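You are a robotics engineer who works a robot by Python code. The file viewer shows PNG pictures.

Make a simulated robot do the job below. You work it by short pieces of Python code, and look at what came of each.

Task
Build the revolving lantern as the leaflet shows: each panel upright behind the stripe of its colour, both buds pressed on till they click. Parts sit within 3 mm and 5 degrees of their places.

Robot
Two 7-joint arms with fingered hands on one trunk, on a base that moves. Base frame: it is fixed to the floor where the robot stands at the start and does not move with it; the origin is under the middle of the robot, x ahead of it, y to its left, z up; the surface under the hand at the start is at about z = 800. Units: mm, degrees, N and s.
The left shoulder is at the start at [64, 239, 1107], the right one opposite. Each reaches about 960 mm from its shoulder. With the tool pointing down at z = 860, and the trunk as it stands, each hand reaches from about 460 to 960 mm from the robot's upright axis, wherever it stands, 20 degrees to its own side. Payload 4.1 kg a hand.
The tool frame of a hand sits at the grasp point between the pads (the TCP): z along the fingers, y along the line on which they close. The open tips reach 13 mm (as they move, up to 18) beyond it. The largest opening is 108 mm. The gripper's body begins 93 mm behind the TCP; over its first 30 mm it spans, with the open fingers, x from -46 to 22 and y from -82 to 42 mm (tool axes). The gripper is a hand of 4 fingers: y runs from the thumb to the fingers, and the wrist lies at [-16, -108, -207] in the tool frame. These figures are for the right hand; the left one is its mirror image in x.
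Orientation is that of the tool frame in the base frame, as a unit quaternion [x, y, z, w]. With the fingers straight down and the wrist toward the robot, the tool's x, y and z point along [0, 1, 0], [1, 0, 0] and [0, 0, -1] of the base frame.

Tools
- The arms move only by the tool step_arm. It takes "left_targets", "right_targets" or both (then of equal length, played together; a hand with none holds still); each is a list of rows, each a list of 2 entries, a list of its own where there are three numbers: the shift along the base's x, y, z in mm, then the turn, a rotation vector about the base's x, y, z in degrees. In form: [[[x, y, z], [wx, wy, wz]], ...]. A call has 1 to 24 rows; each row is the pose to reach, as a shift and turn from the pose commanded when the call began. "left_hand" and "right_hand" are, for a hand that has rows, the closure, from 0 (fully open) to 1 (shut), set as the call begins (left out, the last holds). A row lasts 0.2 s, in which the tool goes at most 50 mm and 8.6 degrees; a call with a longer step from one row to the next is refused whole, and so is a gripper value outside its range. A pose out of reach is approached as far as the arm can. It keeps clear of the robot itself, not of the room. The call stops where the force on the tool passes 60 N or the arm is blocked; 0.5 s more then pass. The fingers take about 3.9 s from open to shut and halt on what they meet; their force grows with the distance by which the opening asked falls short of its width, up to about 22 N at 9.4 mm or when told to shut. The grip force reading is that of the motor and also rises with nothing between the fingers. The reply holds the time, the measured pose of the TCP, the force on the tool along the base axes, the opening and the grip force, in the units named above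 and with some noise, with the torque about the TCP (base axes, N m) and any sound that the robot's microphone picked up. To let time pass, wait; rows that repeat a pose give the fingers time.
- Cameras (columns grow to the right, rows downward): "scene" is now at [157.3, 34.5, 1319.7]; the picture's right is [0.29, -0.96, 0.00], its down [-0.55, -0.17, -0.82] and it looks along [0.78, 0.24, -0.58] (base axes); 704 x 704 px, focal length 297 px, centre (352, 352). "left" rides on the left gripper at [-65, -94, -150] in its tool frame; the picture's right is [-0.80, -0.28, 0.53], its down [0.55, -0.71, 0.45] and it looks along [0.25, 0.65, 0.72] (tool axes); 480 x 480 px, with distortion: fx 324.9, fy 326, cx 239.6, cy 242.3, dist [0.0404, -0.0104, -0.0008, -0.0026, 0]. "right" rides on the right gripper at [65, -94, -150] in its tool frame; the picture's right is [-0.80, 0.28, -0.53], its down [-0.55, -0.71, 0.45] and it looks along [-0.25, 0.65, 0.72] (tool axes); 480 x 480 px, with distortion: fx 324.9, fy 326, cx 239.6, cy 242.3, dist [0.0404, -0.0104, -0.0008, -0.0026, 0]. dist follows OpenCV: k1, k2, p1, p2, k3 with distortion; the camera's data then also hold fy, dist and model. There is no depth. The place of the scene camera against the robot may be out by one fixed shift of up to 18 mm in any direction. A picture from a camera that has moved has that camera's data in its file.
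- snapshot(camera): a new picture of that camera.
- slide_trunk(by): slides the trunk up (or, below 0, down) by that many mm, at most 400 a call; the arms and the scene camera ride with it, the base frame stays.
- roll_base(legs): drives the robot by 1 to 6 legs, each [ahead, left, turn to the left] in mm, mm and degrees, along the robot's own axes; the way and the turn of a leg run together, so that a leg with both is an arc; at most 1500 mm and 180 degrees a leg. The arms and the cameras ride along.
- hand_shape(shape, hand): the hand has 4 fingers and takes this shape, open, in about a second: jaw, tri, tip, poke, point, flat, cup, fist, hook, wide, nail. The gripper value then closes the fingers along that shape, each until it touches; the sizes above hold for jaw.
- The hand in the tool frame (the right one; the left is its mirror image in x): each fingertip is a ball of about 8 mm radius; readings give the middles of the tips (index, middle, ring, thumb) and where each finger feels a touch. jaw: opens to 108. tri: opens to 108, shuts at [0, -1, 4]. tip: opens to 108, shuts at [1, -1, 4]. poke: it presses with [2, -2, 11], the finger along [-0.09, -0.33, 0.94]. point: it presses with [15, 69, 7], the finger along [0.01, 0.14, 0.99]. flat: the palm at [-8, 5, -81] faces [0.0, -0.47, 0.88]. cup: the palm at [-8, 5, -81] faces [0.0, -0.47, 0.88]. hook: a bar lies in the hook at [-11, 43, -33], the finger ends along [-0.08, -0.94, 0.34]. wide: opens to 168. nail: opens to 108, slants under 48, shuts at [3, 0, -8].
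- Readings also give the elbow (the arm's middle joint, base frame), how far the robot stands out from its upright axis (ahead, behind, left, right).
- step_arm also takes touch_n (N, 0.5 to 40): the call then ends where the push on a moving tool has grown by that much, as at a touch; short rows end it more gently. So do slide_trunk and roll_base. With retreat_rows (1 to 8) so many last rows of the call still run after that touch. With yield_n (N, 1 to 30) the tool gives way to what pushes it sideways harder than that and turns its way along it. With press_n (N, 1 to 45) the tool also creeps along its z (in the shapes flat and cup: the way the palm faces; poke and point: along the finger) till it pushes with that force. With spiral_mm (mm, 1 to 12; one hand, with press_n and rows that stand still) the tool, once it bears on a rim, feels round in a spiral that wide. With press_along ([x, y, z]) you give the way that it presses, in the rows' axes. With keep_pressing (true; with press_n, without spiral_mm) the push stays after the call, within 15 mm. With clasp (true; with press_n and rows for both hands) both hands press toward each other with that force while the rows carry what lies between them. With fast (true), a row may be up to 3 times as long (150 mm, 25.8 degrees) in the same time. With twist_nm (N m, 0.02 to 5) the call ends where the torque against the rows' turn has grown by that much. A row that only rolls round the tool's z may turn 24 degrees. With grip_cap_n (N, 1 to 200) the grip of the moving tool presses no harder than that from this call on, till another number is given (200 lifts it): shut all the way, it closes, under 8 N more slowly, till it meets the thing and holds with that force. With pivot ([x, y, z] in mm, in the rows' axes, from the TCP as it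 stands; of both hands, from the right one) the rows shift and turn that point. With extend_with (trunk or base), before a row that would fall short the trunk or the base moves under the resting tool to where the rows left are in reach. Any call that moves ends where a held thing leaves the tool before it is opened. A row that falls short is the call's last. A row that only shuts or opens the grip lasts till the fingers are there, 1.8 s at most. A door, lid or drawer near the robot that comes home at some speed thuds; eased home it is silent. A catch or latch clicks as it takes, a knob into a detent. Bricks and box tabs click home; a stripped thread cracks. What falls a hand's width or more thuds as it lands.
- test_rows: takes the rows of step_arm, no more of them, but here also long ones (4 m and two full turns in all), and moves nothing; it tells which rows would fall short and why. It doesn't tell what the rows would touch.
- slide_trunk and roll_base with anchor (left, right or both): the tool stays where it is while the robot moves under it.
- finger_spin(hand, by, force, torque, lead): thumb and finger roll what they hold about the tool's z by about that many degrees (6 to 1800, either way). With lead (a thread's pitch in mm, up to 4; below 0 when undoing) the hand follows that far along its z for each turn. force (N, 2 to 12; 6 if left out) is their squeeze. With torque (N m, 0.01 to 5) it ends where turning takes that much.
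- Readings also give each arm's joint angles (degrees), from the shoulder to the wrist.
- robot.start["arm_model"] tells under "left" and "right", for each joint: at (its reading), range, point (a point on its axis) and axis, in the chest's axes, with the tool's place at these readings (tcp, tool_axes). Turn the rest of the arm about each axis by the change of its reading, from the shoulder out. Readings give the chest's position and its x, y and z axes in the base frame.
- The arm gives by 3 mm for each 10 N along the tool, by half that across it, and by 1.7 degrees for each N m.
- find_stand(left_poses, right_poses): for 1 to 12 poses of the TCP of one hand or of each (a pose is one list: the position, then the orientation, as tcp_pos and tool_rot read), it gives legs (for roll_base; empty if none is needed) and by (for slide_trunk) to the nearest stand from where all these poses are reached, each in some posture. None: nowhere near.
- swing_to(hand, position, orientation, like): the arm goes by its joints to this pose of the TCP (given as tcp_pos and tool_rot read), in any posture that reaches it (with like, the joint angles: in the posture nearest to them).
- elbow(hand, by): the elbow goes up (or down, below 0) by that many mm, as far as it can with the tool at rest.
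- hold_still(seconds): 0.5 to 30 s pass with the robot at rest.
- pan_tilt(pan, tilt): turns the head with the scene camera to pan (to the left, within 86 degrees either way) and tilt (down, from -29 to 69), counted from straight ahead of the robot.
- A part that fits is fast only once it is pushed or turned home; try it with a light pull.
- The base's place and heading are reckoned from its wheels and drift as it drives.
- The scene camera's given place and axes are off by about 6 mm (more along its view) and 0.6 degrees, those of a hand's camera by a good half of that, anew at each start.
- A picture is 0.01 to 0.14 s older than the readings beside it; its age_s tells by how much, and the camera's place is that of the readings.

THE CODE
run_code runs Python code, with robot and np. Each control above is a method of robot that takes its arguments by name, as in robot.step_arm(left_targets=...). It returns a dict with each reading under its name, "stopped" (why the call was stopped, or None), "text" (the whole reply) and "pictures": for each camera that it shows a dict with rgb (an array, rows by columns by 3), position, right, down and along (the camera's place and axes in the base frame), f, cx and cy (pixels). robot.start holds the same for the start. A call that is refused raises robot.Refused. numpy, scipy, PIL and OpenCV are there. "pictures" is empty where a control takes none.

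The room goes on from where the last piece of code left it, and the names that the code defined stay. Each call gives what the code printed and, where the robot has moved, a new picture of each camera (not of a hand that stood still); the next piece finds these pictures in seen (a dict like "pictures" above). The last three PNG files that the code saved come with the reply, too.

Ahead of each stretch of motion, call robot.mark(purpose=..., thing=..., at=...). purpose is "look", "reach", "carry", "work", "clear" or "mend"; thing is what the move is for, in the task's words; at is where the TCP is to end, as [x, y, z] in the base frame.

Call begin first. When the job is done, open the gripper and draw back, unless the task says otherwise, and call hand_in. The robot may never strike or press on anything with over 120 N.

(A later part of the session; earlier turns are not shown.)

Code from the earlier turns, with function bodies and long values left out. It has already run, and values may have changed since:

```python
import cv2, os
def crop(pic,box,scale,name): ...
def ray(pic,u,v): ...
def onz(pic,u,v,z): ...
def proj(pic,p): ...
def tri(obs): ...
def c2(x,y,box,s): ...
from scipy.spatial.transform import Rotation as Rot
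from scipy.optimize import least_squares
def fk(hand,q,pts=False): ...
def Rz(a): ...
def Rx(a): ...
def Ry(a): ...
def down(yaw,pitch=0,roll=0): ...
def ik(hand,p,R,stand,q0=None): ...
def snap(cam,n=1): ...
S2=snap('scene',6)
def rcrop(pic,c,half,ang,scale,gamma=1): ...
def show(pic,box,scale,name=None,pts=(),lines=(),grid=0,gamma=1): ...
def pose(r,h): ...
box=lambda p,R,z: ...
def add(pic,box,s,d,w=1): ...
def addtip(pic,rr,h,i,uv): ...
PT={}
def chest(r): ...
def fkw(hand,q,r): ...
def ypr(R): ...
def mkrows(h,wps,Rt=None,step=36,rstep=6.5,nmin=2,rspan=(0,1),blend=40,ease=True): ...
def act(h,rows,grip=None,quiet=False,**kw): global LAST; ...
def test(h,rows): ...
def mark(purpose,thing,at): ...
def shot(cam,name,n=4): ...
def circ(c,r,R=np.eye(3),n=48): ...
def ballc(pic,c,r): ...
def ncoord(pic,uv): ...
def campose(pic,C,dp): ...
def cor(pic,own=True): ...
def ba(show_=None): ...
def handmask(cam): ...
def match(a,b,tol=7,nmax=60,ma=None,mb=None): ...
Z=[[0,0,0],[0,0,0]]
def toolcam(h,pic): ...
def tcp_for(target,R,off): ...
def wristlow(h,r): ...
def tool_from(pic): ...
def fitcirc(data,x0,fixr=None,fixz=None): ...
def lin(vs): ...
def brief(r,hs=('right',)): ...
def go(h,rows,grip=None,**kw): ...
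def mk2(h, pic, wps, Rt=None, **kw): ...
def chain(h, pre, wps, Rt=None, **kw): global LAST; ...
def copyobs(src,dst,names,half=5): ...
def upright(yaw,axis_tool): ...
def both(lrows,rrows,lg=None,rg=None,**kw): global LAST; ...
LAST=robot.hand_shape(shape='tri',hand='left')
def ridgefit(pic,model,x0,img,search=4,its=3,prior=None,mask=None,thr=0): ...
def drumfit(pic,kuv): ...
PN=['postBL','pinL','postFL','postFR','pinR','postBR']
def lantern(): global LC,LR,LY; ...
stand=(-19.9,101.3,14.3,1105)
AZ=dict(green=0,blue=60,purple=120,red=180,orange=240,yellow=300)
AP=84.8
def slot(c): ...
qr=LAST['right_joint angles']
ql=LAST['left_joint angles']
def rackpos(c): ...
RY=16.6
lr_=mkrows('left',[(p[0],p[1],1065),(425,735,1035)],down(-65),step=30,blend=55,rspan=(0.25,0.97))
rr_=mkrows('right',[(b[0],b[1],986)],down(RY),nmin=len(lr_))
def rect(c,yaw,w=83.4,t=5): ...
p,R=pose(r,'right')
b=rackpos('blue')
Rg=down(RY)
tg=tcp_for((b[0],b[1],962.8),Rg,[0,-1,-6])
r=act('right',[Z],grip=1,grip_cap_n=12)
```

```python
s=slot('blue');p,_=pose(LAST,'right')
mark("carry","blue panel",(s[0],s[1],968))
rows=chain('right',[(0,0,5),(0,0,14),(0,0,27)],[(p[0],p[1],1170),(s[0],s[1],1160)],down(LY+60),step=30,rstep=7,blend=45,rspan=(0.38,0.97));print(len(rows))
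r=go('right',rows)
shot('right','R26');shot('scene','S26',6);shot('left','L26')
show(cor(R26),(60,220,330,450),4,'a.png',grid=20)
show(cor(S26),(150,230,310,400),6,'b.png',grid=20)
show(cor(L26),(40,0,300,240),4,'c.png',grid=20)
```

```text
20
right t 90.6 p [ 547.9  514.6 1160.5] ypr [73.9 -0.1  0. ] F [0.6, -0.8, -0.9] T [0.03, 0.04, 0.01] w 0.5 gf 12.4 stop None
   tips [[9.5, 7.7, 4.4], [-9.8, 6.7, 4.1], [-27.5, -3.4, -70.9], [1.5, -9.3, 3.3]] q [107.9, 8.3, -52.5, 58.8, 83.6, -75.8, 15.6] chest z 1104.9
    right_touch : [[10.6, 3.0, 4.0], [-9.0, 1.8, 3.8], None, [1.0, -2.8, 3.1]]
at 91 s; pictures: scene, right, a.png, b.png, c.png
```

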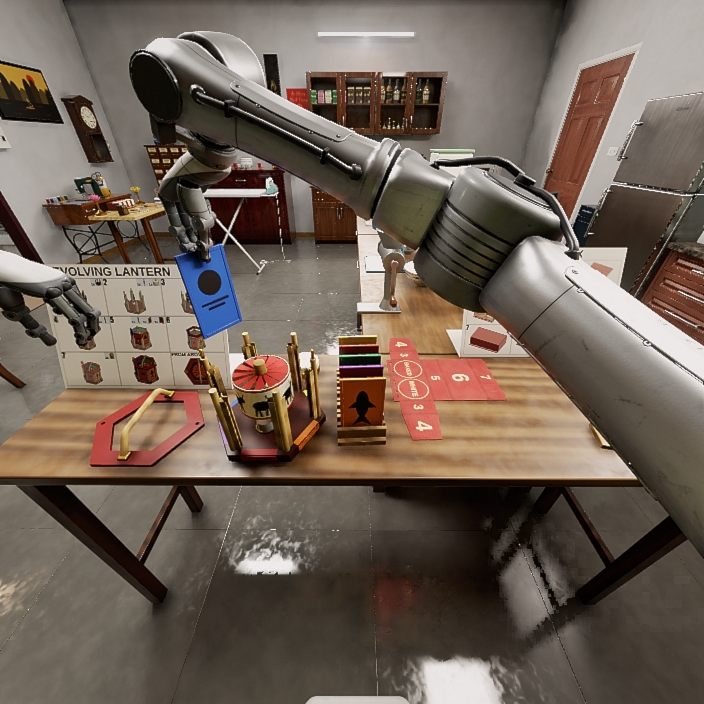

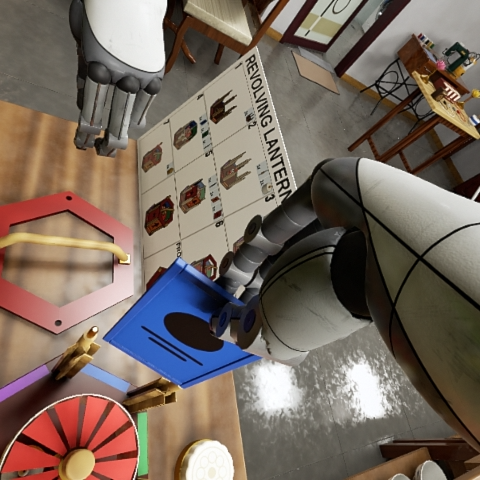

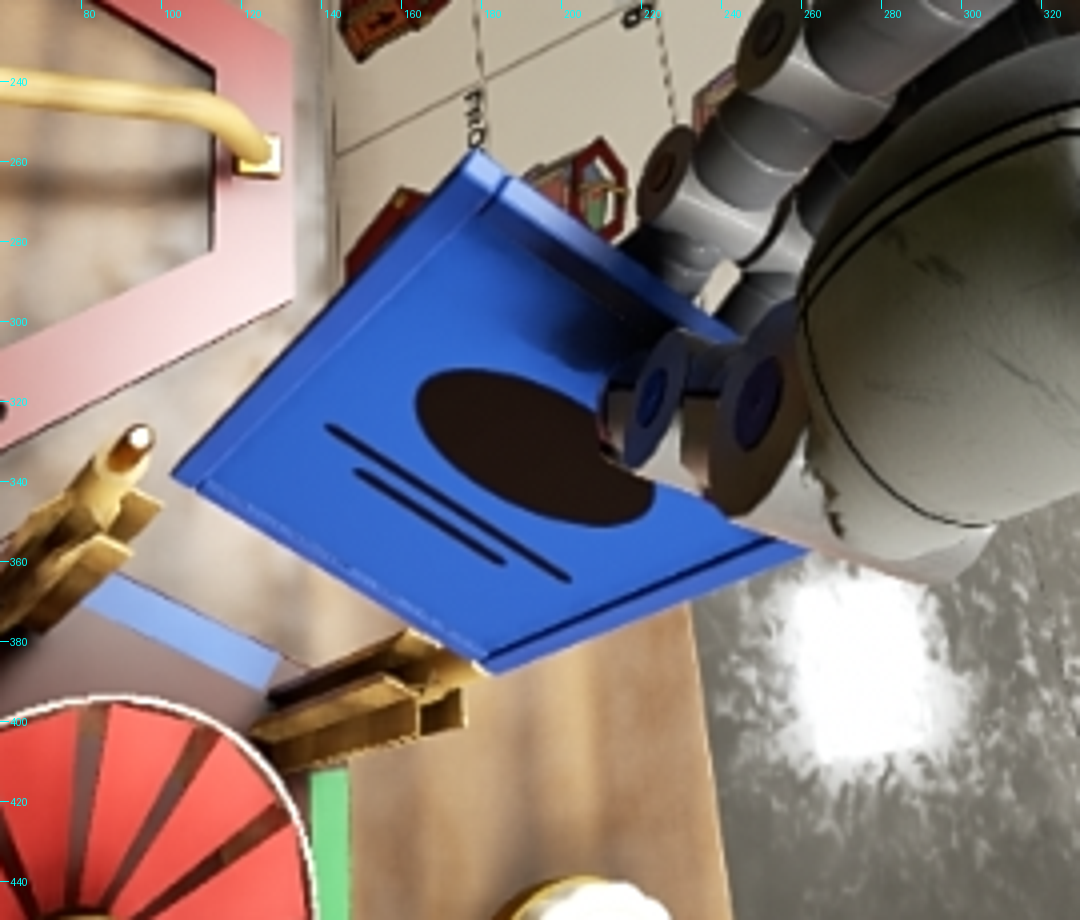

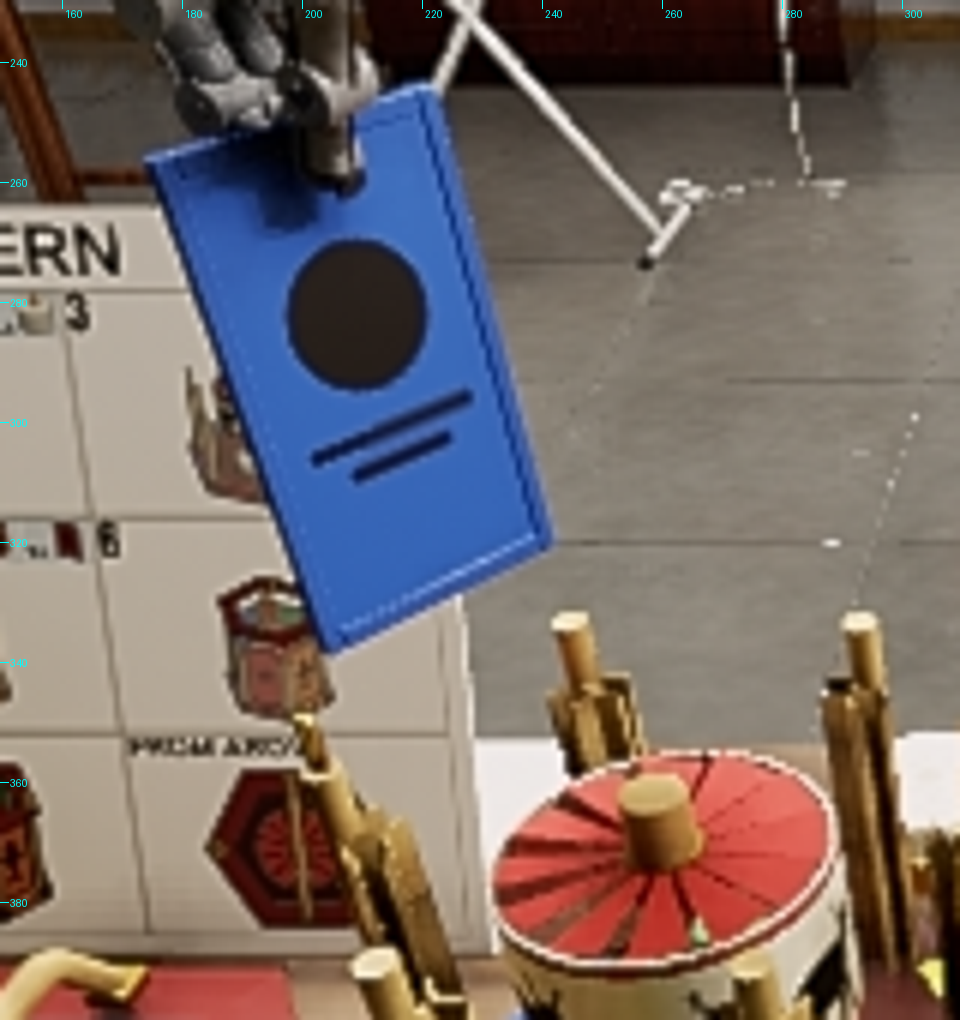

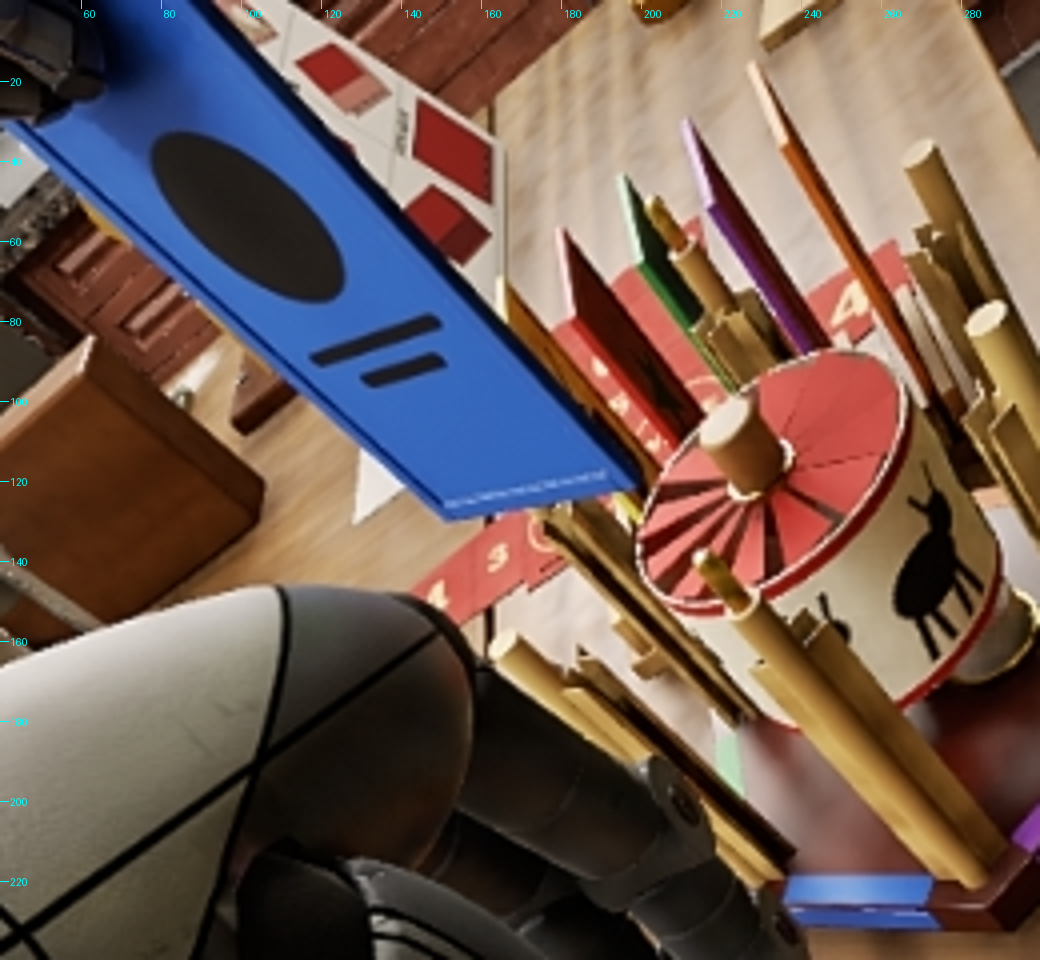

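```python
SREF=['postFL','postFR','postBR','postBL','pinR','pinL','holeR','trayFL','leafR','leafTR','leafTL']
add(L26,(40,0),4,dict(postFL=(987,318),postFR=(920,154),pinL=(703,558),pinR=(653,203),postBL=(504,643)))
copyobs(L24,L26,['holeL','holeR']);copyobs(S2,S26,SREF)
add(R26,(60,220),4,dict(pinL=(139,437)));add(R26,(0,0),1,dict(holeR=(58.3,322.8),holeL=(68,197.3)),.6)
mp=handmask('right');cv2.fillPoly(mp,[np.array([(180,250),(95,340),(183,395),(280,360)])],0)
match(R7,R26,nmax=30,mb=mp)
ek=ba(['pinL','postBL']);lantern()
PW,PTH,PH=83.6,4.6,146.
def pc(n,w,H_): return np.array([w/2*(1 if n[1]=='L' else -1),PTH/2*{'n':-1,'f':1,'m':0}[n[2]],H_*(n[0]=='B')])
def panelfit(rp,obs,free=False):
    p,R=tool_from(rp)
    def f(x):
        Rp=Rot.from_rotvec(x[3:6],degrees=True).as_matrix();res=[]
        for pic,box,s,d in obs:
            c=cor(pic)
            for n,a in d.items(): res+=list((proj(c,p+R@(x[:3]+Rp@pc(n,x[6],x[7])))-c2(*a,box,s))/.5)
        return np.r_[res,(x[6]-PW)/(.5 if free else .02),(x[7]-PH)/(10 if free else .02),(x[2]+6)/2]
    s=least_squares(f,[0,0,-6,0,0,0,PW,PH]);x=s.x
    print('panel',np.round(x,2).tolist(),'res px',np.round(s.fun[:-3]*.5,1).tolist())
    return x[:3],Rot.from_rotvec(x[3:6],degrees=True).as_matrix(),x
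pt,pR,x=panelfit(R26,[(R26,(60,220),4,dict(BLn=(173,476),BRn=(491,674),TLn=(463,172),TLf=(477,149))),(S26,(150,230),6,dict(TLn=(147,162),TRn=(437,84),BLn=(327,655),BRn=(553,545))),(L26,(40,0),4,dict(BLf=(637,489),BRf=(449,520)))],True)
```

```text
copied 2
copied 6
matches R7 R26 30
{'scene': [-3.55, 0.91, 2.83, 0.16, 0.03, 0.1], 'left': [1.19, 5.33, -7.49, -0.1, 0.35, 0.04], 'right': [3.63, -0.2, -3.75, -0.1, 0.05, 0.06], 'shift': [-7.53, 5.62, -7.59], 'odo': [-0.15, 0.13, 0.04]} med px 0.12
  L24 [-0.0, 0.2, -0.16, 0.14, -0.0, -0.01]
  L26 [0.18, 0.05, -0.02, -0.0, -0.08, -0.01]
  S26 [0.06, 0.05, 0.02, 0.01, -0.01, -0.01]
  R26 [-0.35, 0.05, -0.04, -0.05, 0.15, 0.09]
pinL [499.1 534.6 996.6] [0.5 0.2 0.1 0.3 0.6 0.2 0.3 0.  0.2 0.3 0.2 0.2 0.3 0.2 0.1]
postBL [598.2 506.7 976.8] [0.2 0.1 0.4 0.4 0.3 0.4 0.2 0.3 0.3 0.3 0.3 0.4]
lantern [524.  434.5   0. ] yaw 14.08 R 103.27
panel [0.3, -0.7, -7.07, 1.95, 0.09, 4.23, 83.26, 148.99] res px [-0.4, -0.5, 0.3, 0.1, -0.4, -0.3, 0.0, -0.4, 1.7, -0.5, -0.1, 0.5, 0.7, 0.0, 0.4, 0.2, -0.3, -0.1, -0.0, 0.2]
at 91 s; pictures: none, as the robot has not moved
```

```python
PW,PH=83.4,148.6
SY=dict(blue=60,green=0,yellow=-60,purple=120,orange=60,red=0)
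def paneltarget(c,zb):
    Rt=down(LY+SY[c])@pR.T;return slot(c)+[0,0,zb+PH]-Rt@pt,Rt
def panelworld(p,R,n): return p+R@(pt+pR@pc(n,PW,PH))
def outline(p,R): return [[panelworld(p,R,n) for n in ('TLn','BLn','BRn','TRn','TLn','TLf','TRf')]]
def mouth(c):
    Q=Rz(LY+AZ[c]);return [LC+Q@[AP+a,b,952.5] for a in (-5.7,5.7) for b in (-35.8,35.8)]
def slotrel(c,p,R):
    Q=down(LY+SY[c])
    for n in ('BLm','BRm','TLm','TRm'):
        w=panelworld(p,R,n);v=Q.T@(w-slot(c));print('  ',n,'along %.1f across %.1f z %.1f'%(v[0],v[1],w[2]))
tg,Rt=paneltarget('blue',962)
r=go('right',mk2('right',R26,[tg+[0,0,30],tg],Rt,step=10,blend=10,rspan=(0,.55)))
shot('right','R27');shot('scene','S27',6);shot('left','L27')
p,R=tool_from(R27);slotrel('blue',p,R)
show(cor(R27),(60,220,330,450),4,'a.png',grid=20,pts=mouth('blue')+[PT[n] for n in PN])
show(cor(S27),(170,260,310,400),6,'b.png',grid=20)
show(cor(L27),(120,80,280,220),6,'c.png',grid=20)
```

```text
right t 92.7 p [ 548.1  517.8 1103.2] ypr [78.1 -1.9 -0.2] F [0.2, 0.0, 0.3] T [-0.02, 0.02, 0.0] w 0.5 gf 12.1 stop None
   tips [[9.5, 7.7, 4.4], [-9.8, 6.7, 4.1], [-27.5, -3.4, -70.9], [1.5, -9.3, 3.3]] q [100.6, 9.3, -53.8, 66.5, 80.2, -71.2, 14.5] chest z 1104.9
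    right_touch : [[10.0, 2.5, 3.8], [-9.1, 2.0, 4.0], None, [1.7, -3.1, 3.0]]
   BLm along 42.7 across 0.3 z 961.4
   BRm along -40.7 across -0.0 z 961.3
   TLm along 42.5 across 0.5 z 1110.0
   TRm along -40.9 across 0.2 z 1109.9
at 93 s; pictures: scene, right, a.png, b.png, c.png
```

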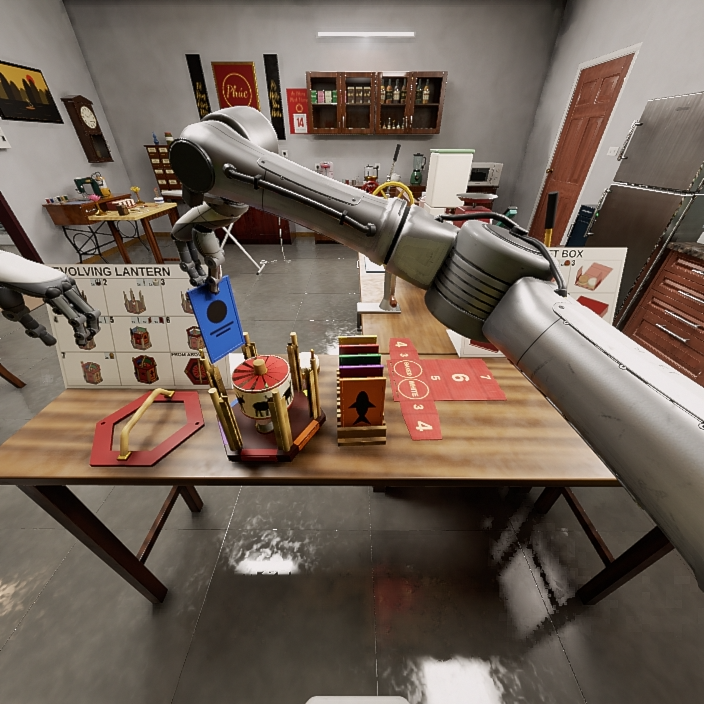

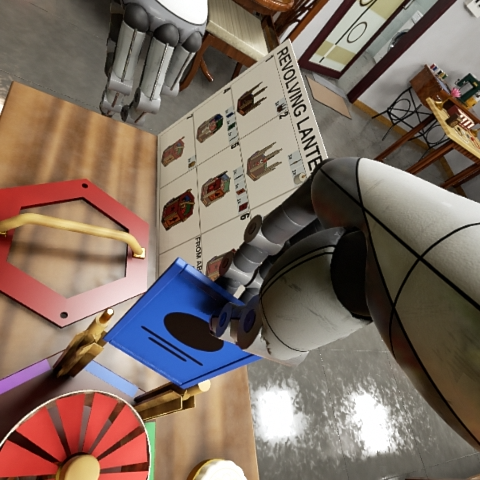

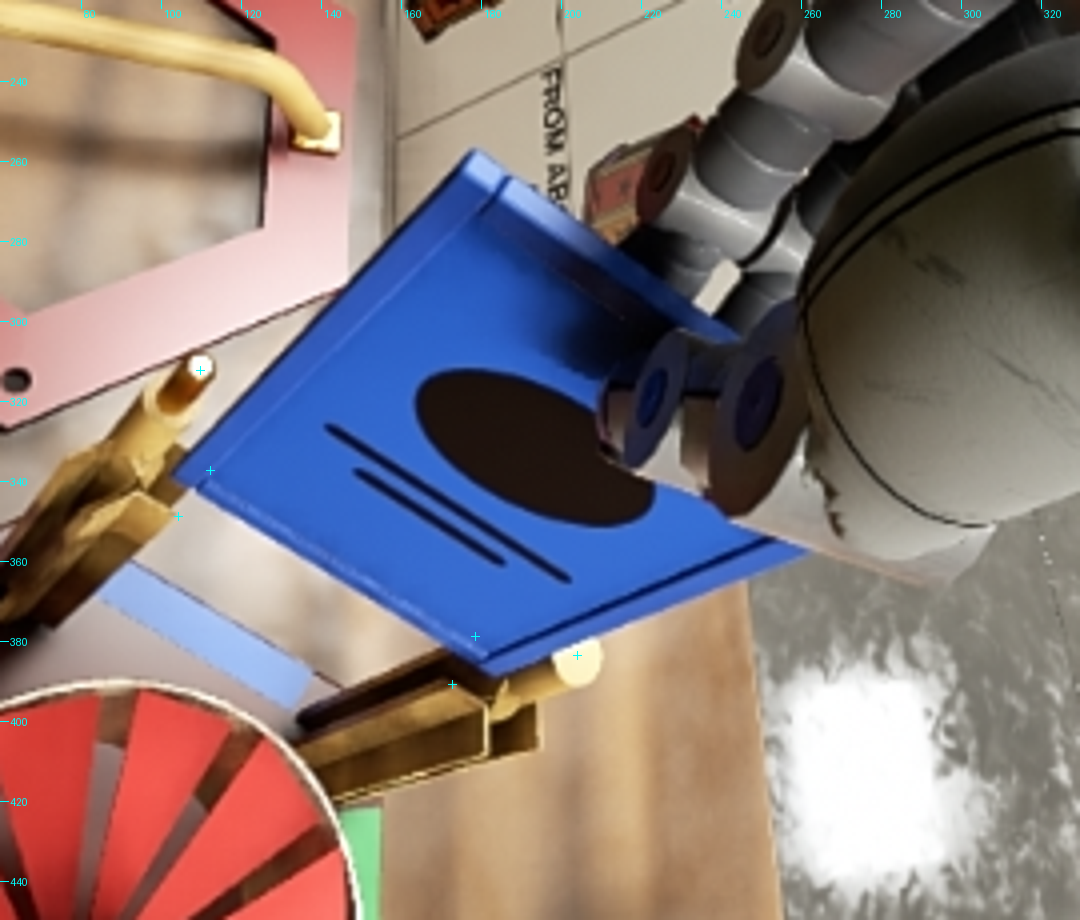

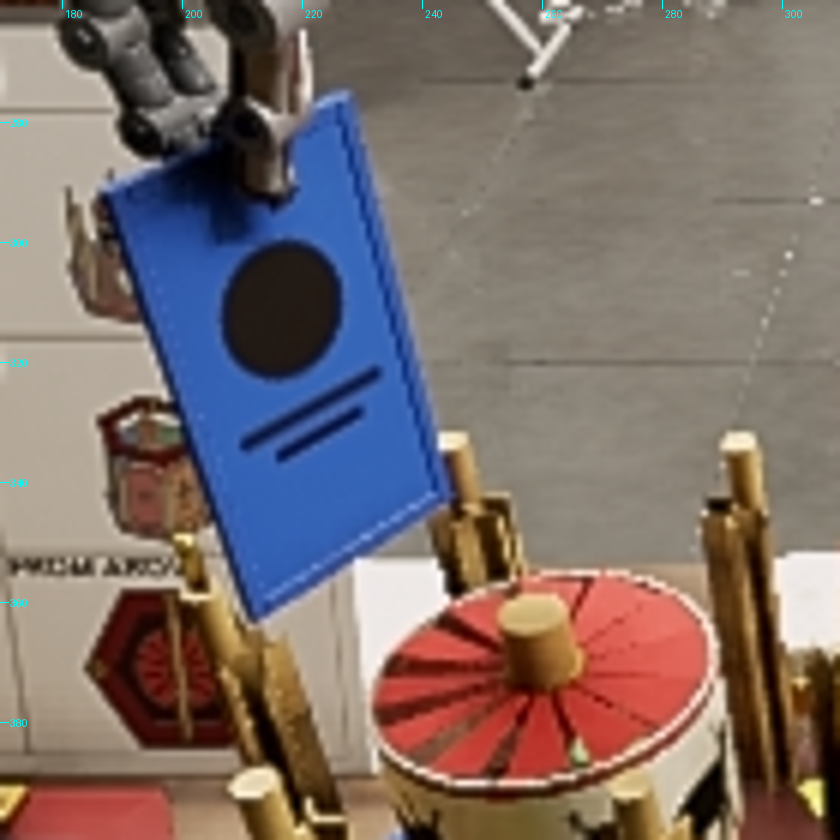

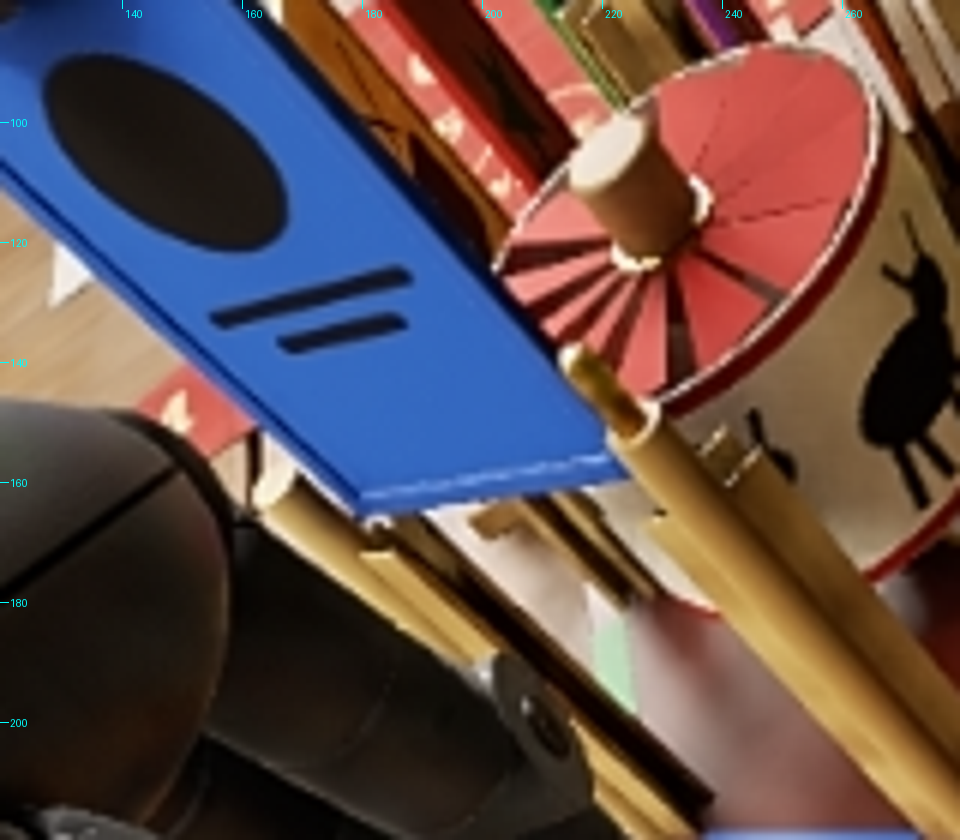

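```python
add(R27,(60,220),4,dict(pinL=(200,365),postBL=(578,661),holeR=(17,380)))
ek=ba([]);lantern()
def insert(c,pic,tn=4):
    p,R=tool_from(pic);slotrel(c,p,R)
    b=(panelworld(p,R,'BLm')+panelworld(p,R,'BRm'))/2;d=slot(c)-b;D=b[2]-827;print('trim',d[:2],'depth',D)
    assert np.hypot(*d[:2])<5
    zs=[2,6,10,14,18,23]+list(np.linspace(30,D-8,10))+[D-5,D-2.5,D-.5,D+1.5,D+3.5]
    r=act('right',lin([(d[0],d[1],-z) for z in zs]),touch_n=tn)
    slotrel(c,*pose(r,'right'));return r
r=insert('blue',R27)
shot('right','R28');shot('left','L28')
show(cor(R28),(30,180,360,480),3.3,'a.png',grid=20,pts=[PT[n] for n in PN])
show(cor(L28),(140,100,320,260),5,'c.png',grid=20,pts=[PT[n] for n in PN])
```

```text
{'scene': [-3.56, 0.91, 2.81, 0.16, 0.03, 0.11], 'left': [1.2, 5.33, -7.51, -0.1, 0.35, 0.04], 'right': [3.64, -0.14, -3.69, -0.09, 0.04, 0.04], 'shift': [-7.54, 5.6, -7.57], 'odo': [-0.1, 0.1, 0.04]} med px 0.12
  L26 [0.17, 0.04, -0.02, 0.0, -0.08, -0.01]
  S26 [0.05, 0.05, 0.02, 0.01, -0.01, -0.01]
  R26 [-0.38, 0.09, -0.04, -0.04, 0.16, 0.08]
  R27 [0.15, -0.03, -0.22, -0.04, -0.03, 0.08]
lantern [524.  434.5   0. ] yaw 14.06 R 103.28
   BLm along 42.5 across 0.1 z 961.1
   BRm along -40.9 across -0.0 z 961.1
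   TLm along 42.5 across 0.4 z 1109.7
   TRm along -40.9 across 0.2 z 1109.7
trim [ 0.8 -0.3] depth 134.10953204180964
right t 99.9 p [548.  518.1 968.1] ypr [78.1 -1.9 -0.3] F [-0.5, 0.4, 2.0] T [-0.02, 0.01, 0.01] w 1.4 gf 12.3 stop stopped in row 21 (right hand): the force on the tool changed by as much as was asked; the commanded pose now lies on the row's line, as far along as the tool got
   tips [[9.5, 7.7, 4.4], [-9.6, 7.1, 3.9], [-27.5, -3.4, -70.9], [1.5, -9.3, 3.3]] q [88.6, 8.6, -61.1, 73.5, 70.9, -63.0, 18.2] chest z 1104.3
    right_touch : [[10.5, 1.4, 2.9], [-9.2, 1.2, 4.3], None, [1.4, -3.8, 2.8]]
   BLm along 41.6 across 1.2 z 826.5
   BRm along -41.8 across 0.9 z 826.6
   TLm along 41.9 across 1.4 z 975.1
   TRm along -41.5 across 1.0 z 975.2
at 100 s; pictures: scene, right, a.png, c.png
```

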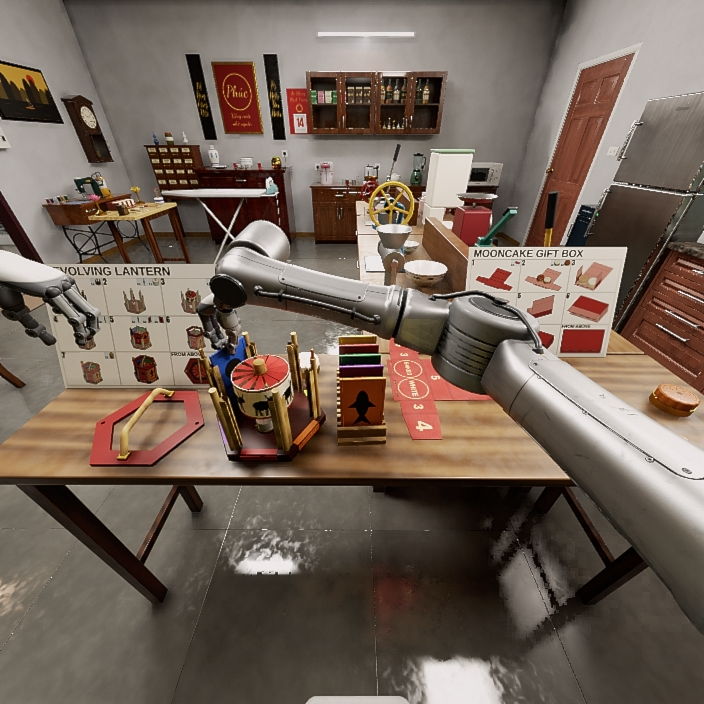

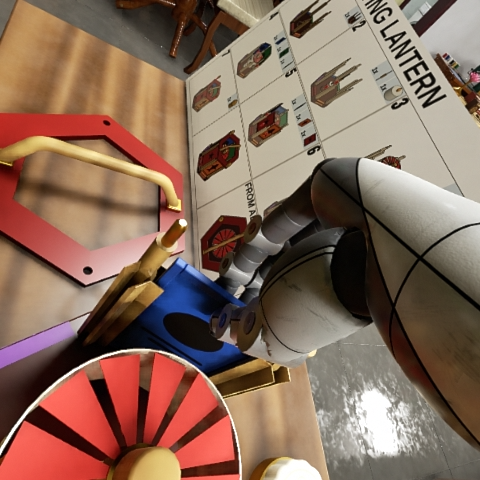

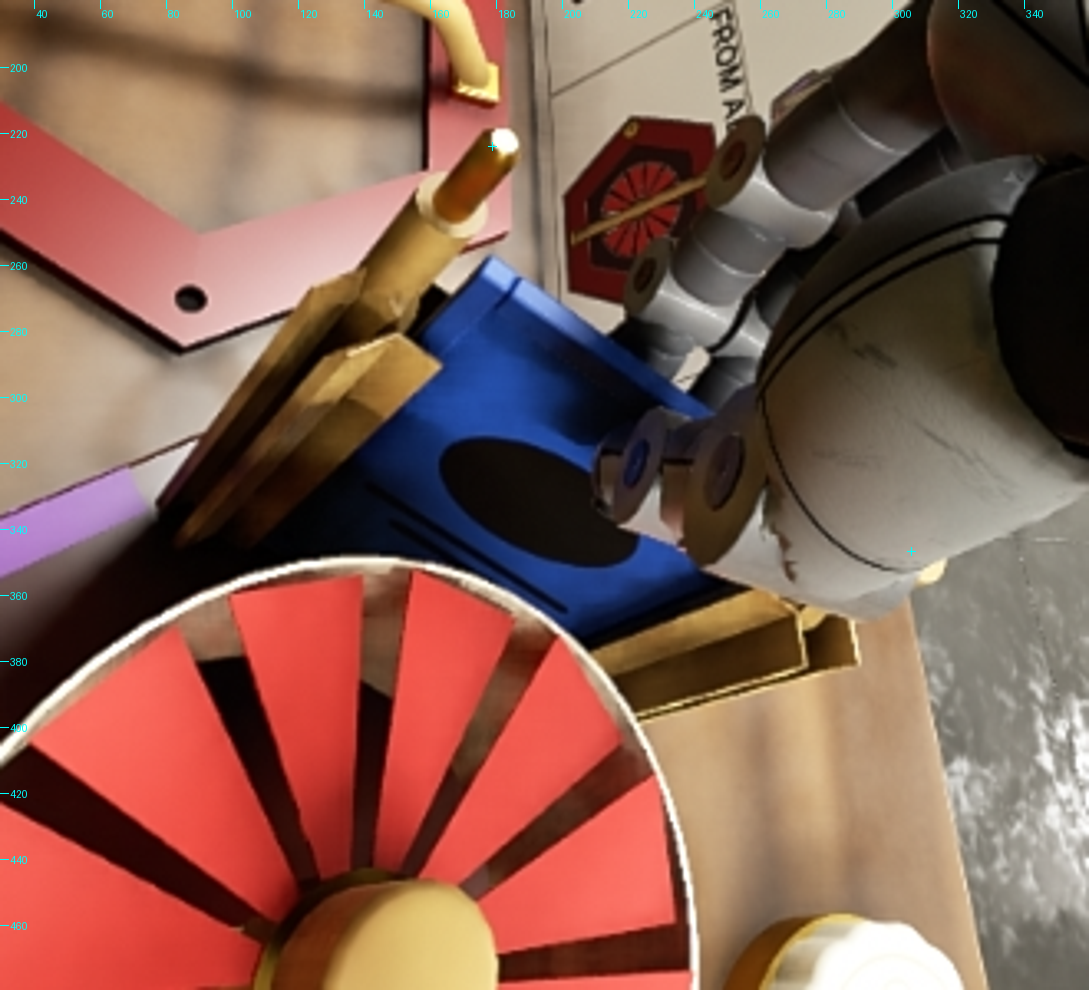

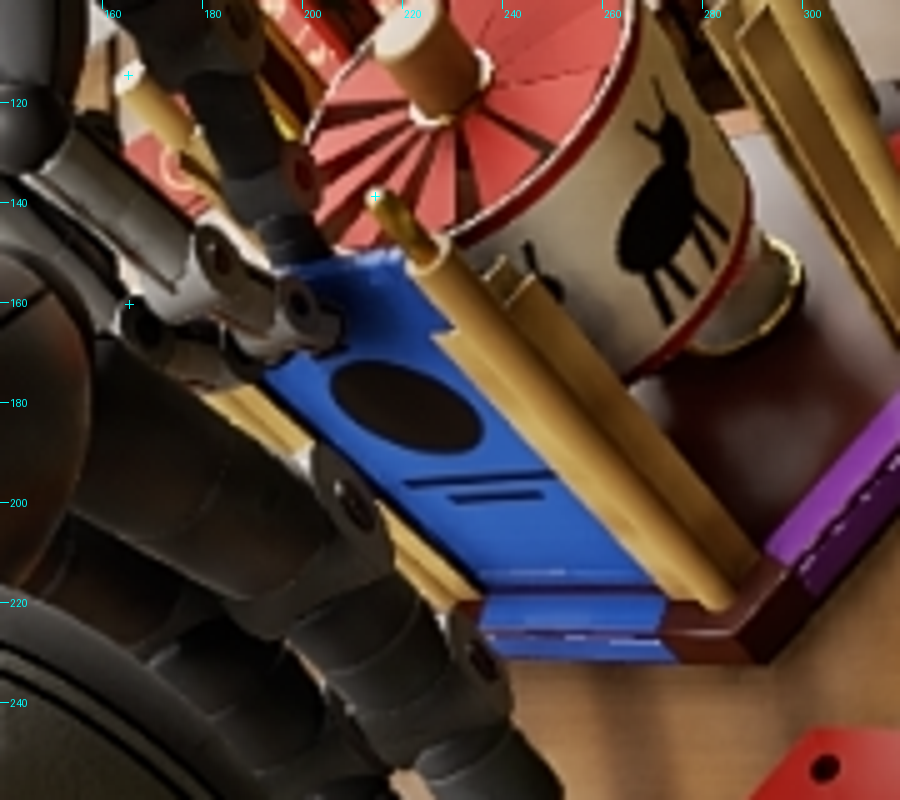

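```python
def release_and_next(cur,nxt,tag):
    p,_=pose(LAST,'right')
    mark("clear",cur+" panel",(p[0],p[1],1030))
    act('right',[Z],grip=0.87)
    b=rackpos(nxt);tg=tcp_for((b[0],b[1],962.8),down(RY),[0,-1,-6])
    mark("reach",nxt+" panel",tg)
    r=go('right',mkrows('right',[(p[0],p[1],1045),(tg[0],tg[1],1045),(tg[0],tg[1],985)],down(RY),step=28,rstep=7.5,blend=42,rspan=(0.14,0.88)))
    R_=shot('right','R'+tag);S_=shot('scene','S'+tag,6);L_=shot('left','L'+tag)
    show(cor(R_),(40,180,340,450),3.6,'a.png',grid=20,lines=[rect(rackpos(c),RY) for c in LEFT])
    show(cor(L_),(140,20,360,260),4,'c.png',grid=20,pts=[PT[n] for n in PN+['k23']])
LEFT=['green','yellow','purple','orange','red']
add(R28,(30,180),3.3,dict(pinL=(503,139),holeR=(190,298)))
release_and_next('blue','green','29')
```

```text
right t 101.4 p [549.4 517.7 967.1] ypr [78.1 -1.9 -0.3] F [-0.8, -0.4, 0.0] T [0.02, 0.01, 0.03] w 14.0 gf 0.0 stop None
   tips [[9.9, 15.4, 4.9], [-10.5, 13.8, 5.4], [-27.0, -8.3, -61.4], [-0.2, -16.4, 3.7]] q [88.5, 8.7, -61.2, 73.8, 70.9, -63.0, 18.3] chest z 1104.3
    left_mean force : [0.09, -0.24, 0.05]
    right_mean force : [-0.15, 0.33, 0.39]
right t 105.1 p [601.4 255.1 987.1] ypr [16.7 -0.1  0.2] F [-0.9, -0.1, 0.9] T [-0.03, -0.01, -0.04] w 14.1 gf 0.0 stop None
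   tips [[9.9, 15.4, 4.9], [-10.5, 13.8, 5.4], [-27.0, -6.5, -60.2], [-0.2, -16.4, 3.7]] q [79.6, 37.2, -62.4, 114.4, 52.5, -96.4, 84.5] chest z 1108.2
at 105 s; pictures: scene, right, a.png, c.png
```

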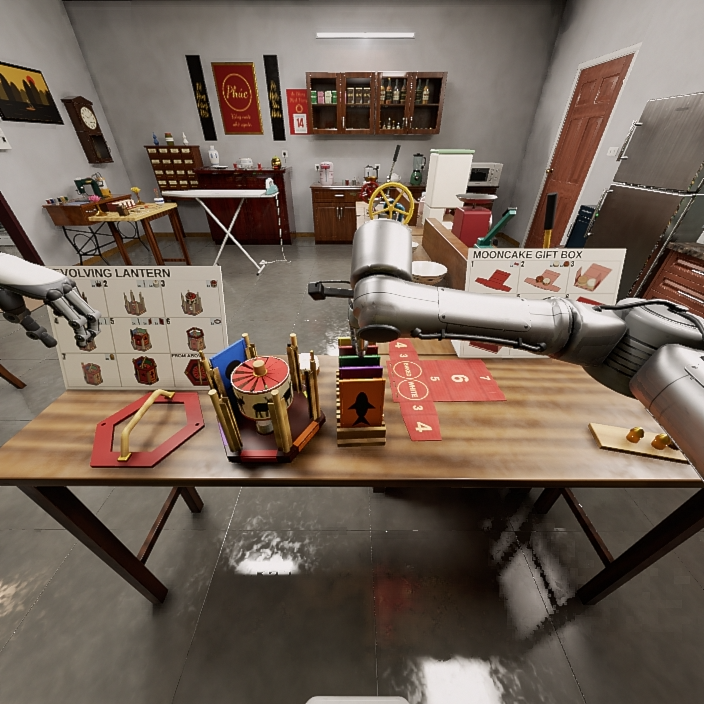

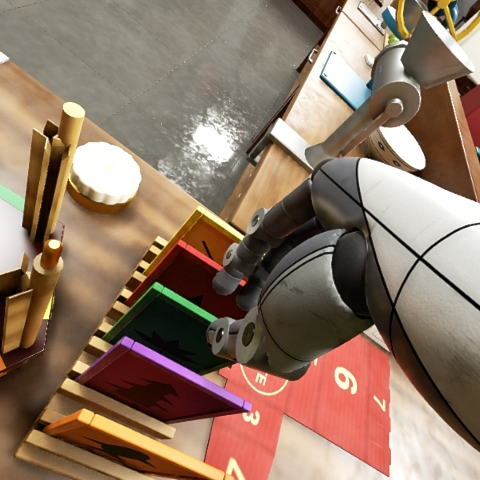

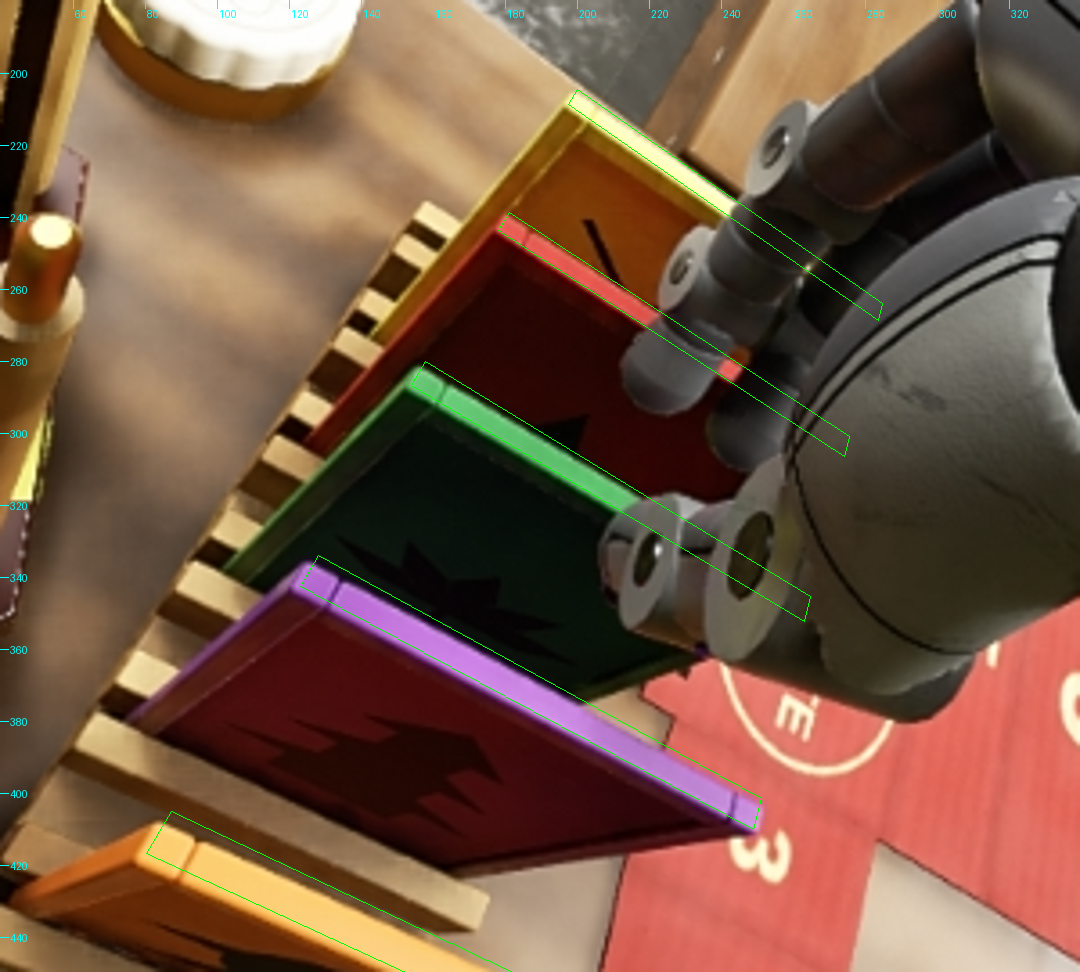

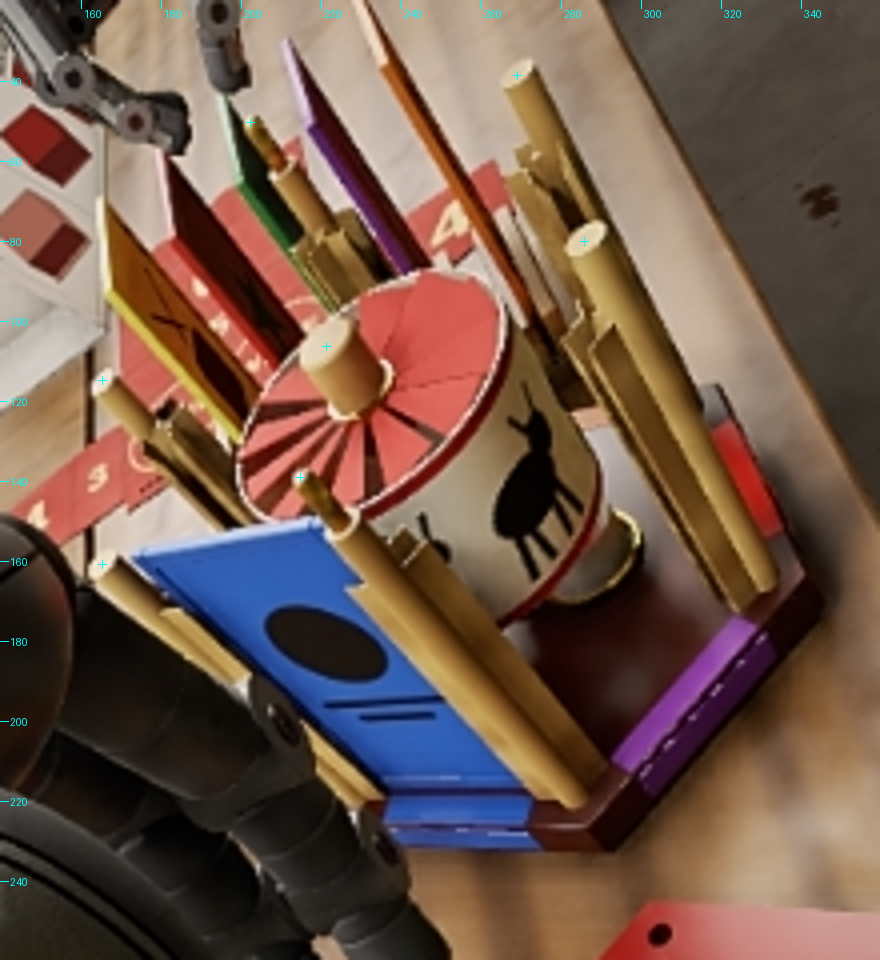

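```python
import io,contextlib
def qba(names=()):
    b=io.StringIO()
    with contextlib.redirect_stdout(b): ba(list(names))
    L=b.getvalue().splitlines();print('\n'.join(L[3:]));lantern()
def grab(c,pic,tag):
    b=rackpos(c);Rg=down(RY);tg=tcp_for((b[0],b[1],963.2),Rg,[0,-.7,-5.7])
    print('trim',tg-tool_from(pic)[0])
    go('right',mk2('right',pic,[tg+[0,0,19],tg],Rg,step=8,blend=4))
    r=act('right',[Z],grip=1,grip_cap_n=12)
    R_=shot('right','R'+tag)
    show(cor(R_),(40,180,340,450),3.2,'a.png',grid=20,lines=[rect(rackpos(c),RY) for c in LEFT])
    return r
add(R29,(40,180),3.6,dict(yellowTL=(572,98),redTL=(501,222),greenTL=(413,375),purpleTL=(299,576),purpleTR=(756,818),orangeTL=(149,841),pinR=(50,231)))
add(R29,(0,0),1,dict(postBR=(73,109.5)),.5)
qba(['greenTL','purpleTL','purpleTR','orangeTL'])
r=grab('green',R29,'30')
```

```text
R28 [-0.42, -0.56, -0.63, -0.11, 0.09, 0.02]
  R29 [0.49, -0.15, -0.44, -0.06, -0.05, 0.09]
greenTL [588.6 294.4 963.2] [0.  0.4 0.3 0.3 0.3 0.3]
purpleTL [554.  283.5 962.7] [0.4 1.  0.1 0.7]
purpleTR [578.1 203.7 963.7] [0.1 0.3 0.1]
orangeTL [519.2 272.8 963.5] [0.2 0.4 0.2]
lantern [523.9 434.6   0. ] yaw 14.04 R 103.23
trim [  0.    0.3 -29.4]
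right t 106.6 p [602.  253.7 957.3] ypr [16.8  0.1 -0.5] F [-0.8, -0.9, 1.5] T [0.0, -0.04, 0.01] w 14.1 gf 0.1 stop None
   tips [[9.9, 15.4, 4.9], [-10.3, 14.1, 4.2], [-27.0, -6.5, -60.2], [-0.2, -16.4, 3.7]] q [77.3, 36.5, -64.5, 114.5, 49.4, -95.4, 85.0] chest z 1108.3
    right_touch : [None, [-8.9, 40.7, -7.4], None, None]
right t 108.1 p [602.4 253.9 957. ] ypr [16.8  0.1 -0.4] F [-0.7, -0.2, 0.3] T [0.01, -0.03, 0.0] w 3.5 gf 11.6 stop None
   tips [[9.6, 6.4, 3.9], [-8.9, 7.7, 4.2], [-26.4, -7.6, -66.2], [1.0, -9.9, 2.4]] q [77.3, 36.5, -64.5, 114.4, 49.4, -95.3, 84.9] chest z 1108.2
    left_mean force : [0.06, 0.07, 0.04]
    right_mean force : [-0.19, -0.09, 0.11]
    right_touch : [[9.2, 1.6, 4.4], [-9.3, 0.4, 3.1], None, [0.5, -4.0, 1.6]]
at 108 s; pictures: scene, right, a.png
```

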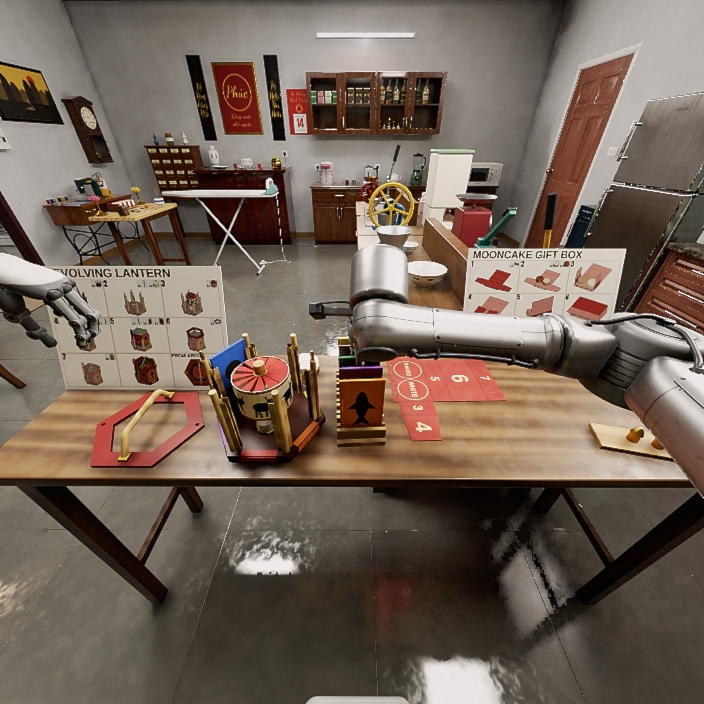

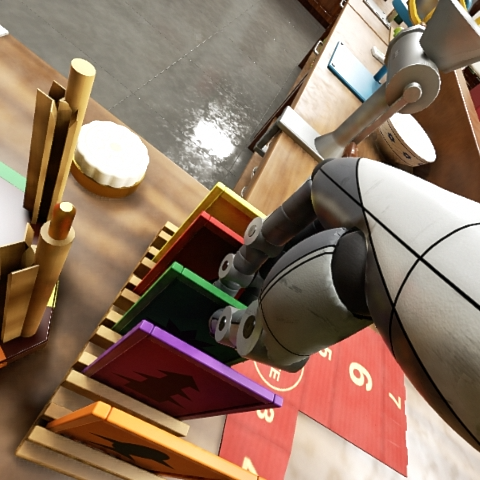

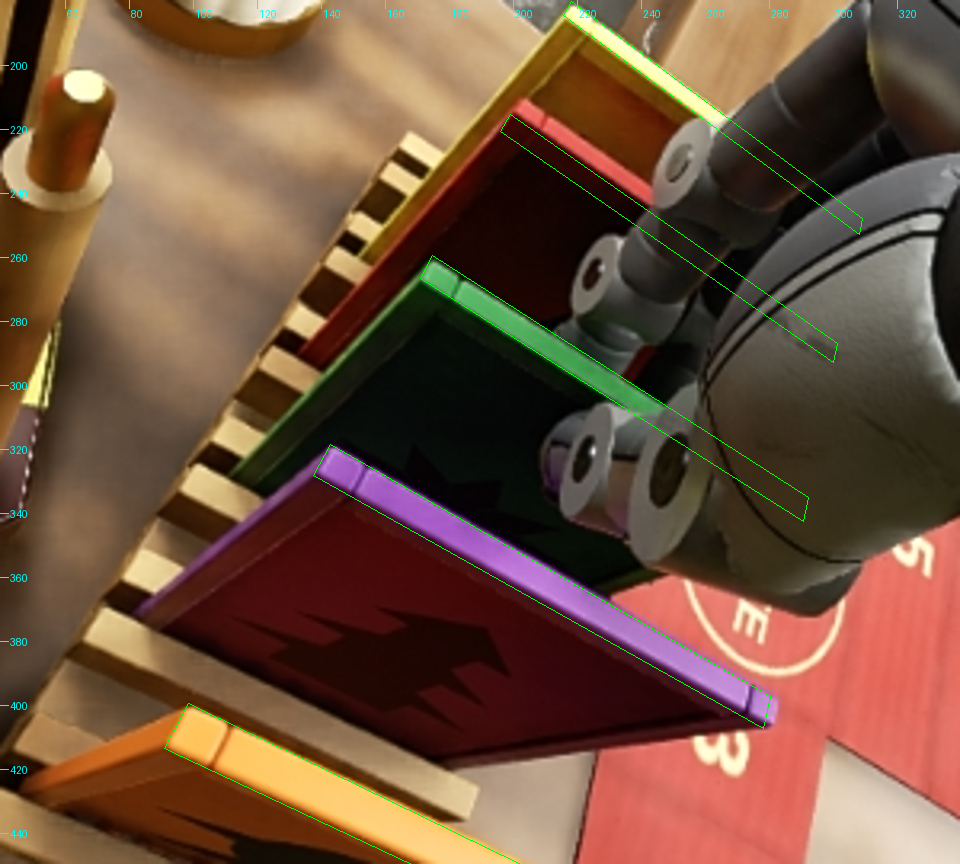

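```python
def carry(c,tag,zend=1146):
    s=slot(c);p,_=pose(LAST,'right');LEFT.remove(c)
    mark("carry",c+" panel",(s[0],s[1],968))
    for rs in (7,7.7,8.4):
        rows=chain('right',[(0,0,5),(0,0,14),(0,0,27)],[(p[0],p[1],1172),(s[0],s[1],1162),(s[0],s[1],zend)],down(LY+SY[c]),step=30,rstep=rs,blend=42,rspan=(0.36,0.97))
        if len(rows)<=24: break
    r=go('right',rows);look3(c,tag)
def look3(c,tag,model=False):
    global BOXS,BOXL
    R_=shot('right','R'+tag);S_=shot('scene','S'+tag,6);L_=shot('left','L'+tag)
    p,R=tool_from(R_);ln=outline(p,R) if model else []
    u=proj(cor(S_),slot(c)+[0,0,1040]).astype(int);BOXS=(u[0]-70,u[1]-85,u[0]+70,u[1]+65)
    u=proj(cor(L_),slot(c)+[0,0,1000]).astype(int);v0=max(0,u[1]-90);BOXL=(u[0]-100,v0,u[0]+80,v0+160)
    show(cor(R_),(60,220,330,450),4,'a.png',grid=20,pts=[PT[n] for n in PN]+(mouth(c) if model else []),lines=ln)
    show(cor(S_),BOXS,6,'b.png',grid=20,lines=ln);show(cor(L_),BOXL,5,'c.png',grid=20,lines=ln)
    if model: slotrel(c,p,R)
carry('green','31')
```

```text
right t 112.4 p [ 604.9  455.5 1145. ] ypr [13.8 -0.2  0.1] F [0.5, -0.5, 0.2] T [-0.01, -0.03, -0.01] w 2.0 gf 11.5 stop None
   tips [[9.0, 6.6, 4.1], [-8.9, 7.7, 4.2], [-26.6, -3.9, -71.0], [0.9, -10.3, 3.3]] q [108.9, 10.5, -63.7, 65.0, 65.2, -93.5, 75.0] chest z 1104.6
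    right_touch : [[8.3, 0.9, 4.8], [-8.9, 1.5, 3.2], None, [1.7, -3.5, 2.6]]
at 112 s; pictures: scene, right, a.png, b.png, c.png
```

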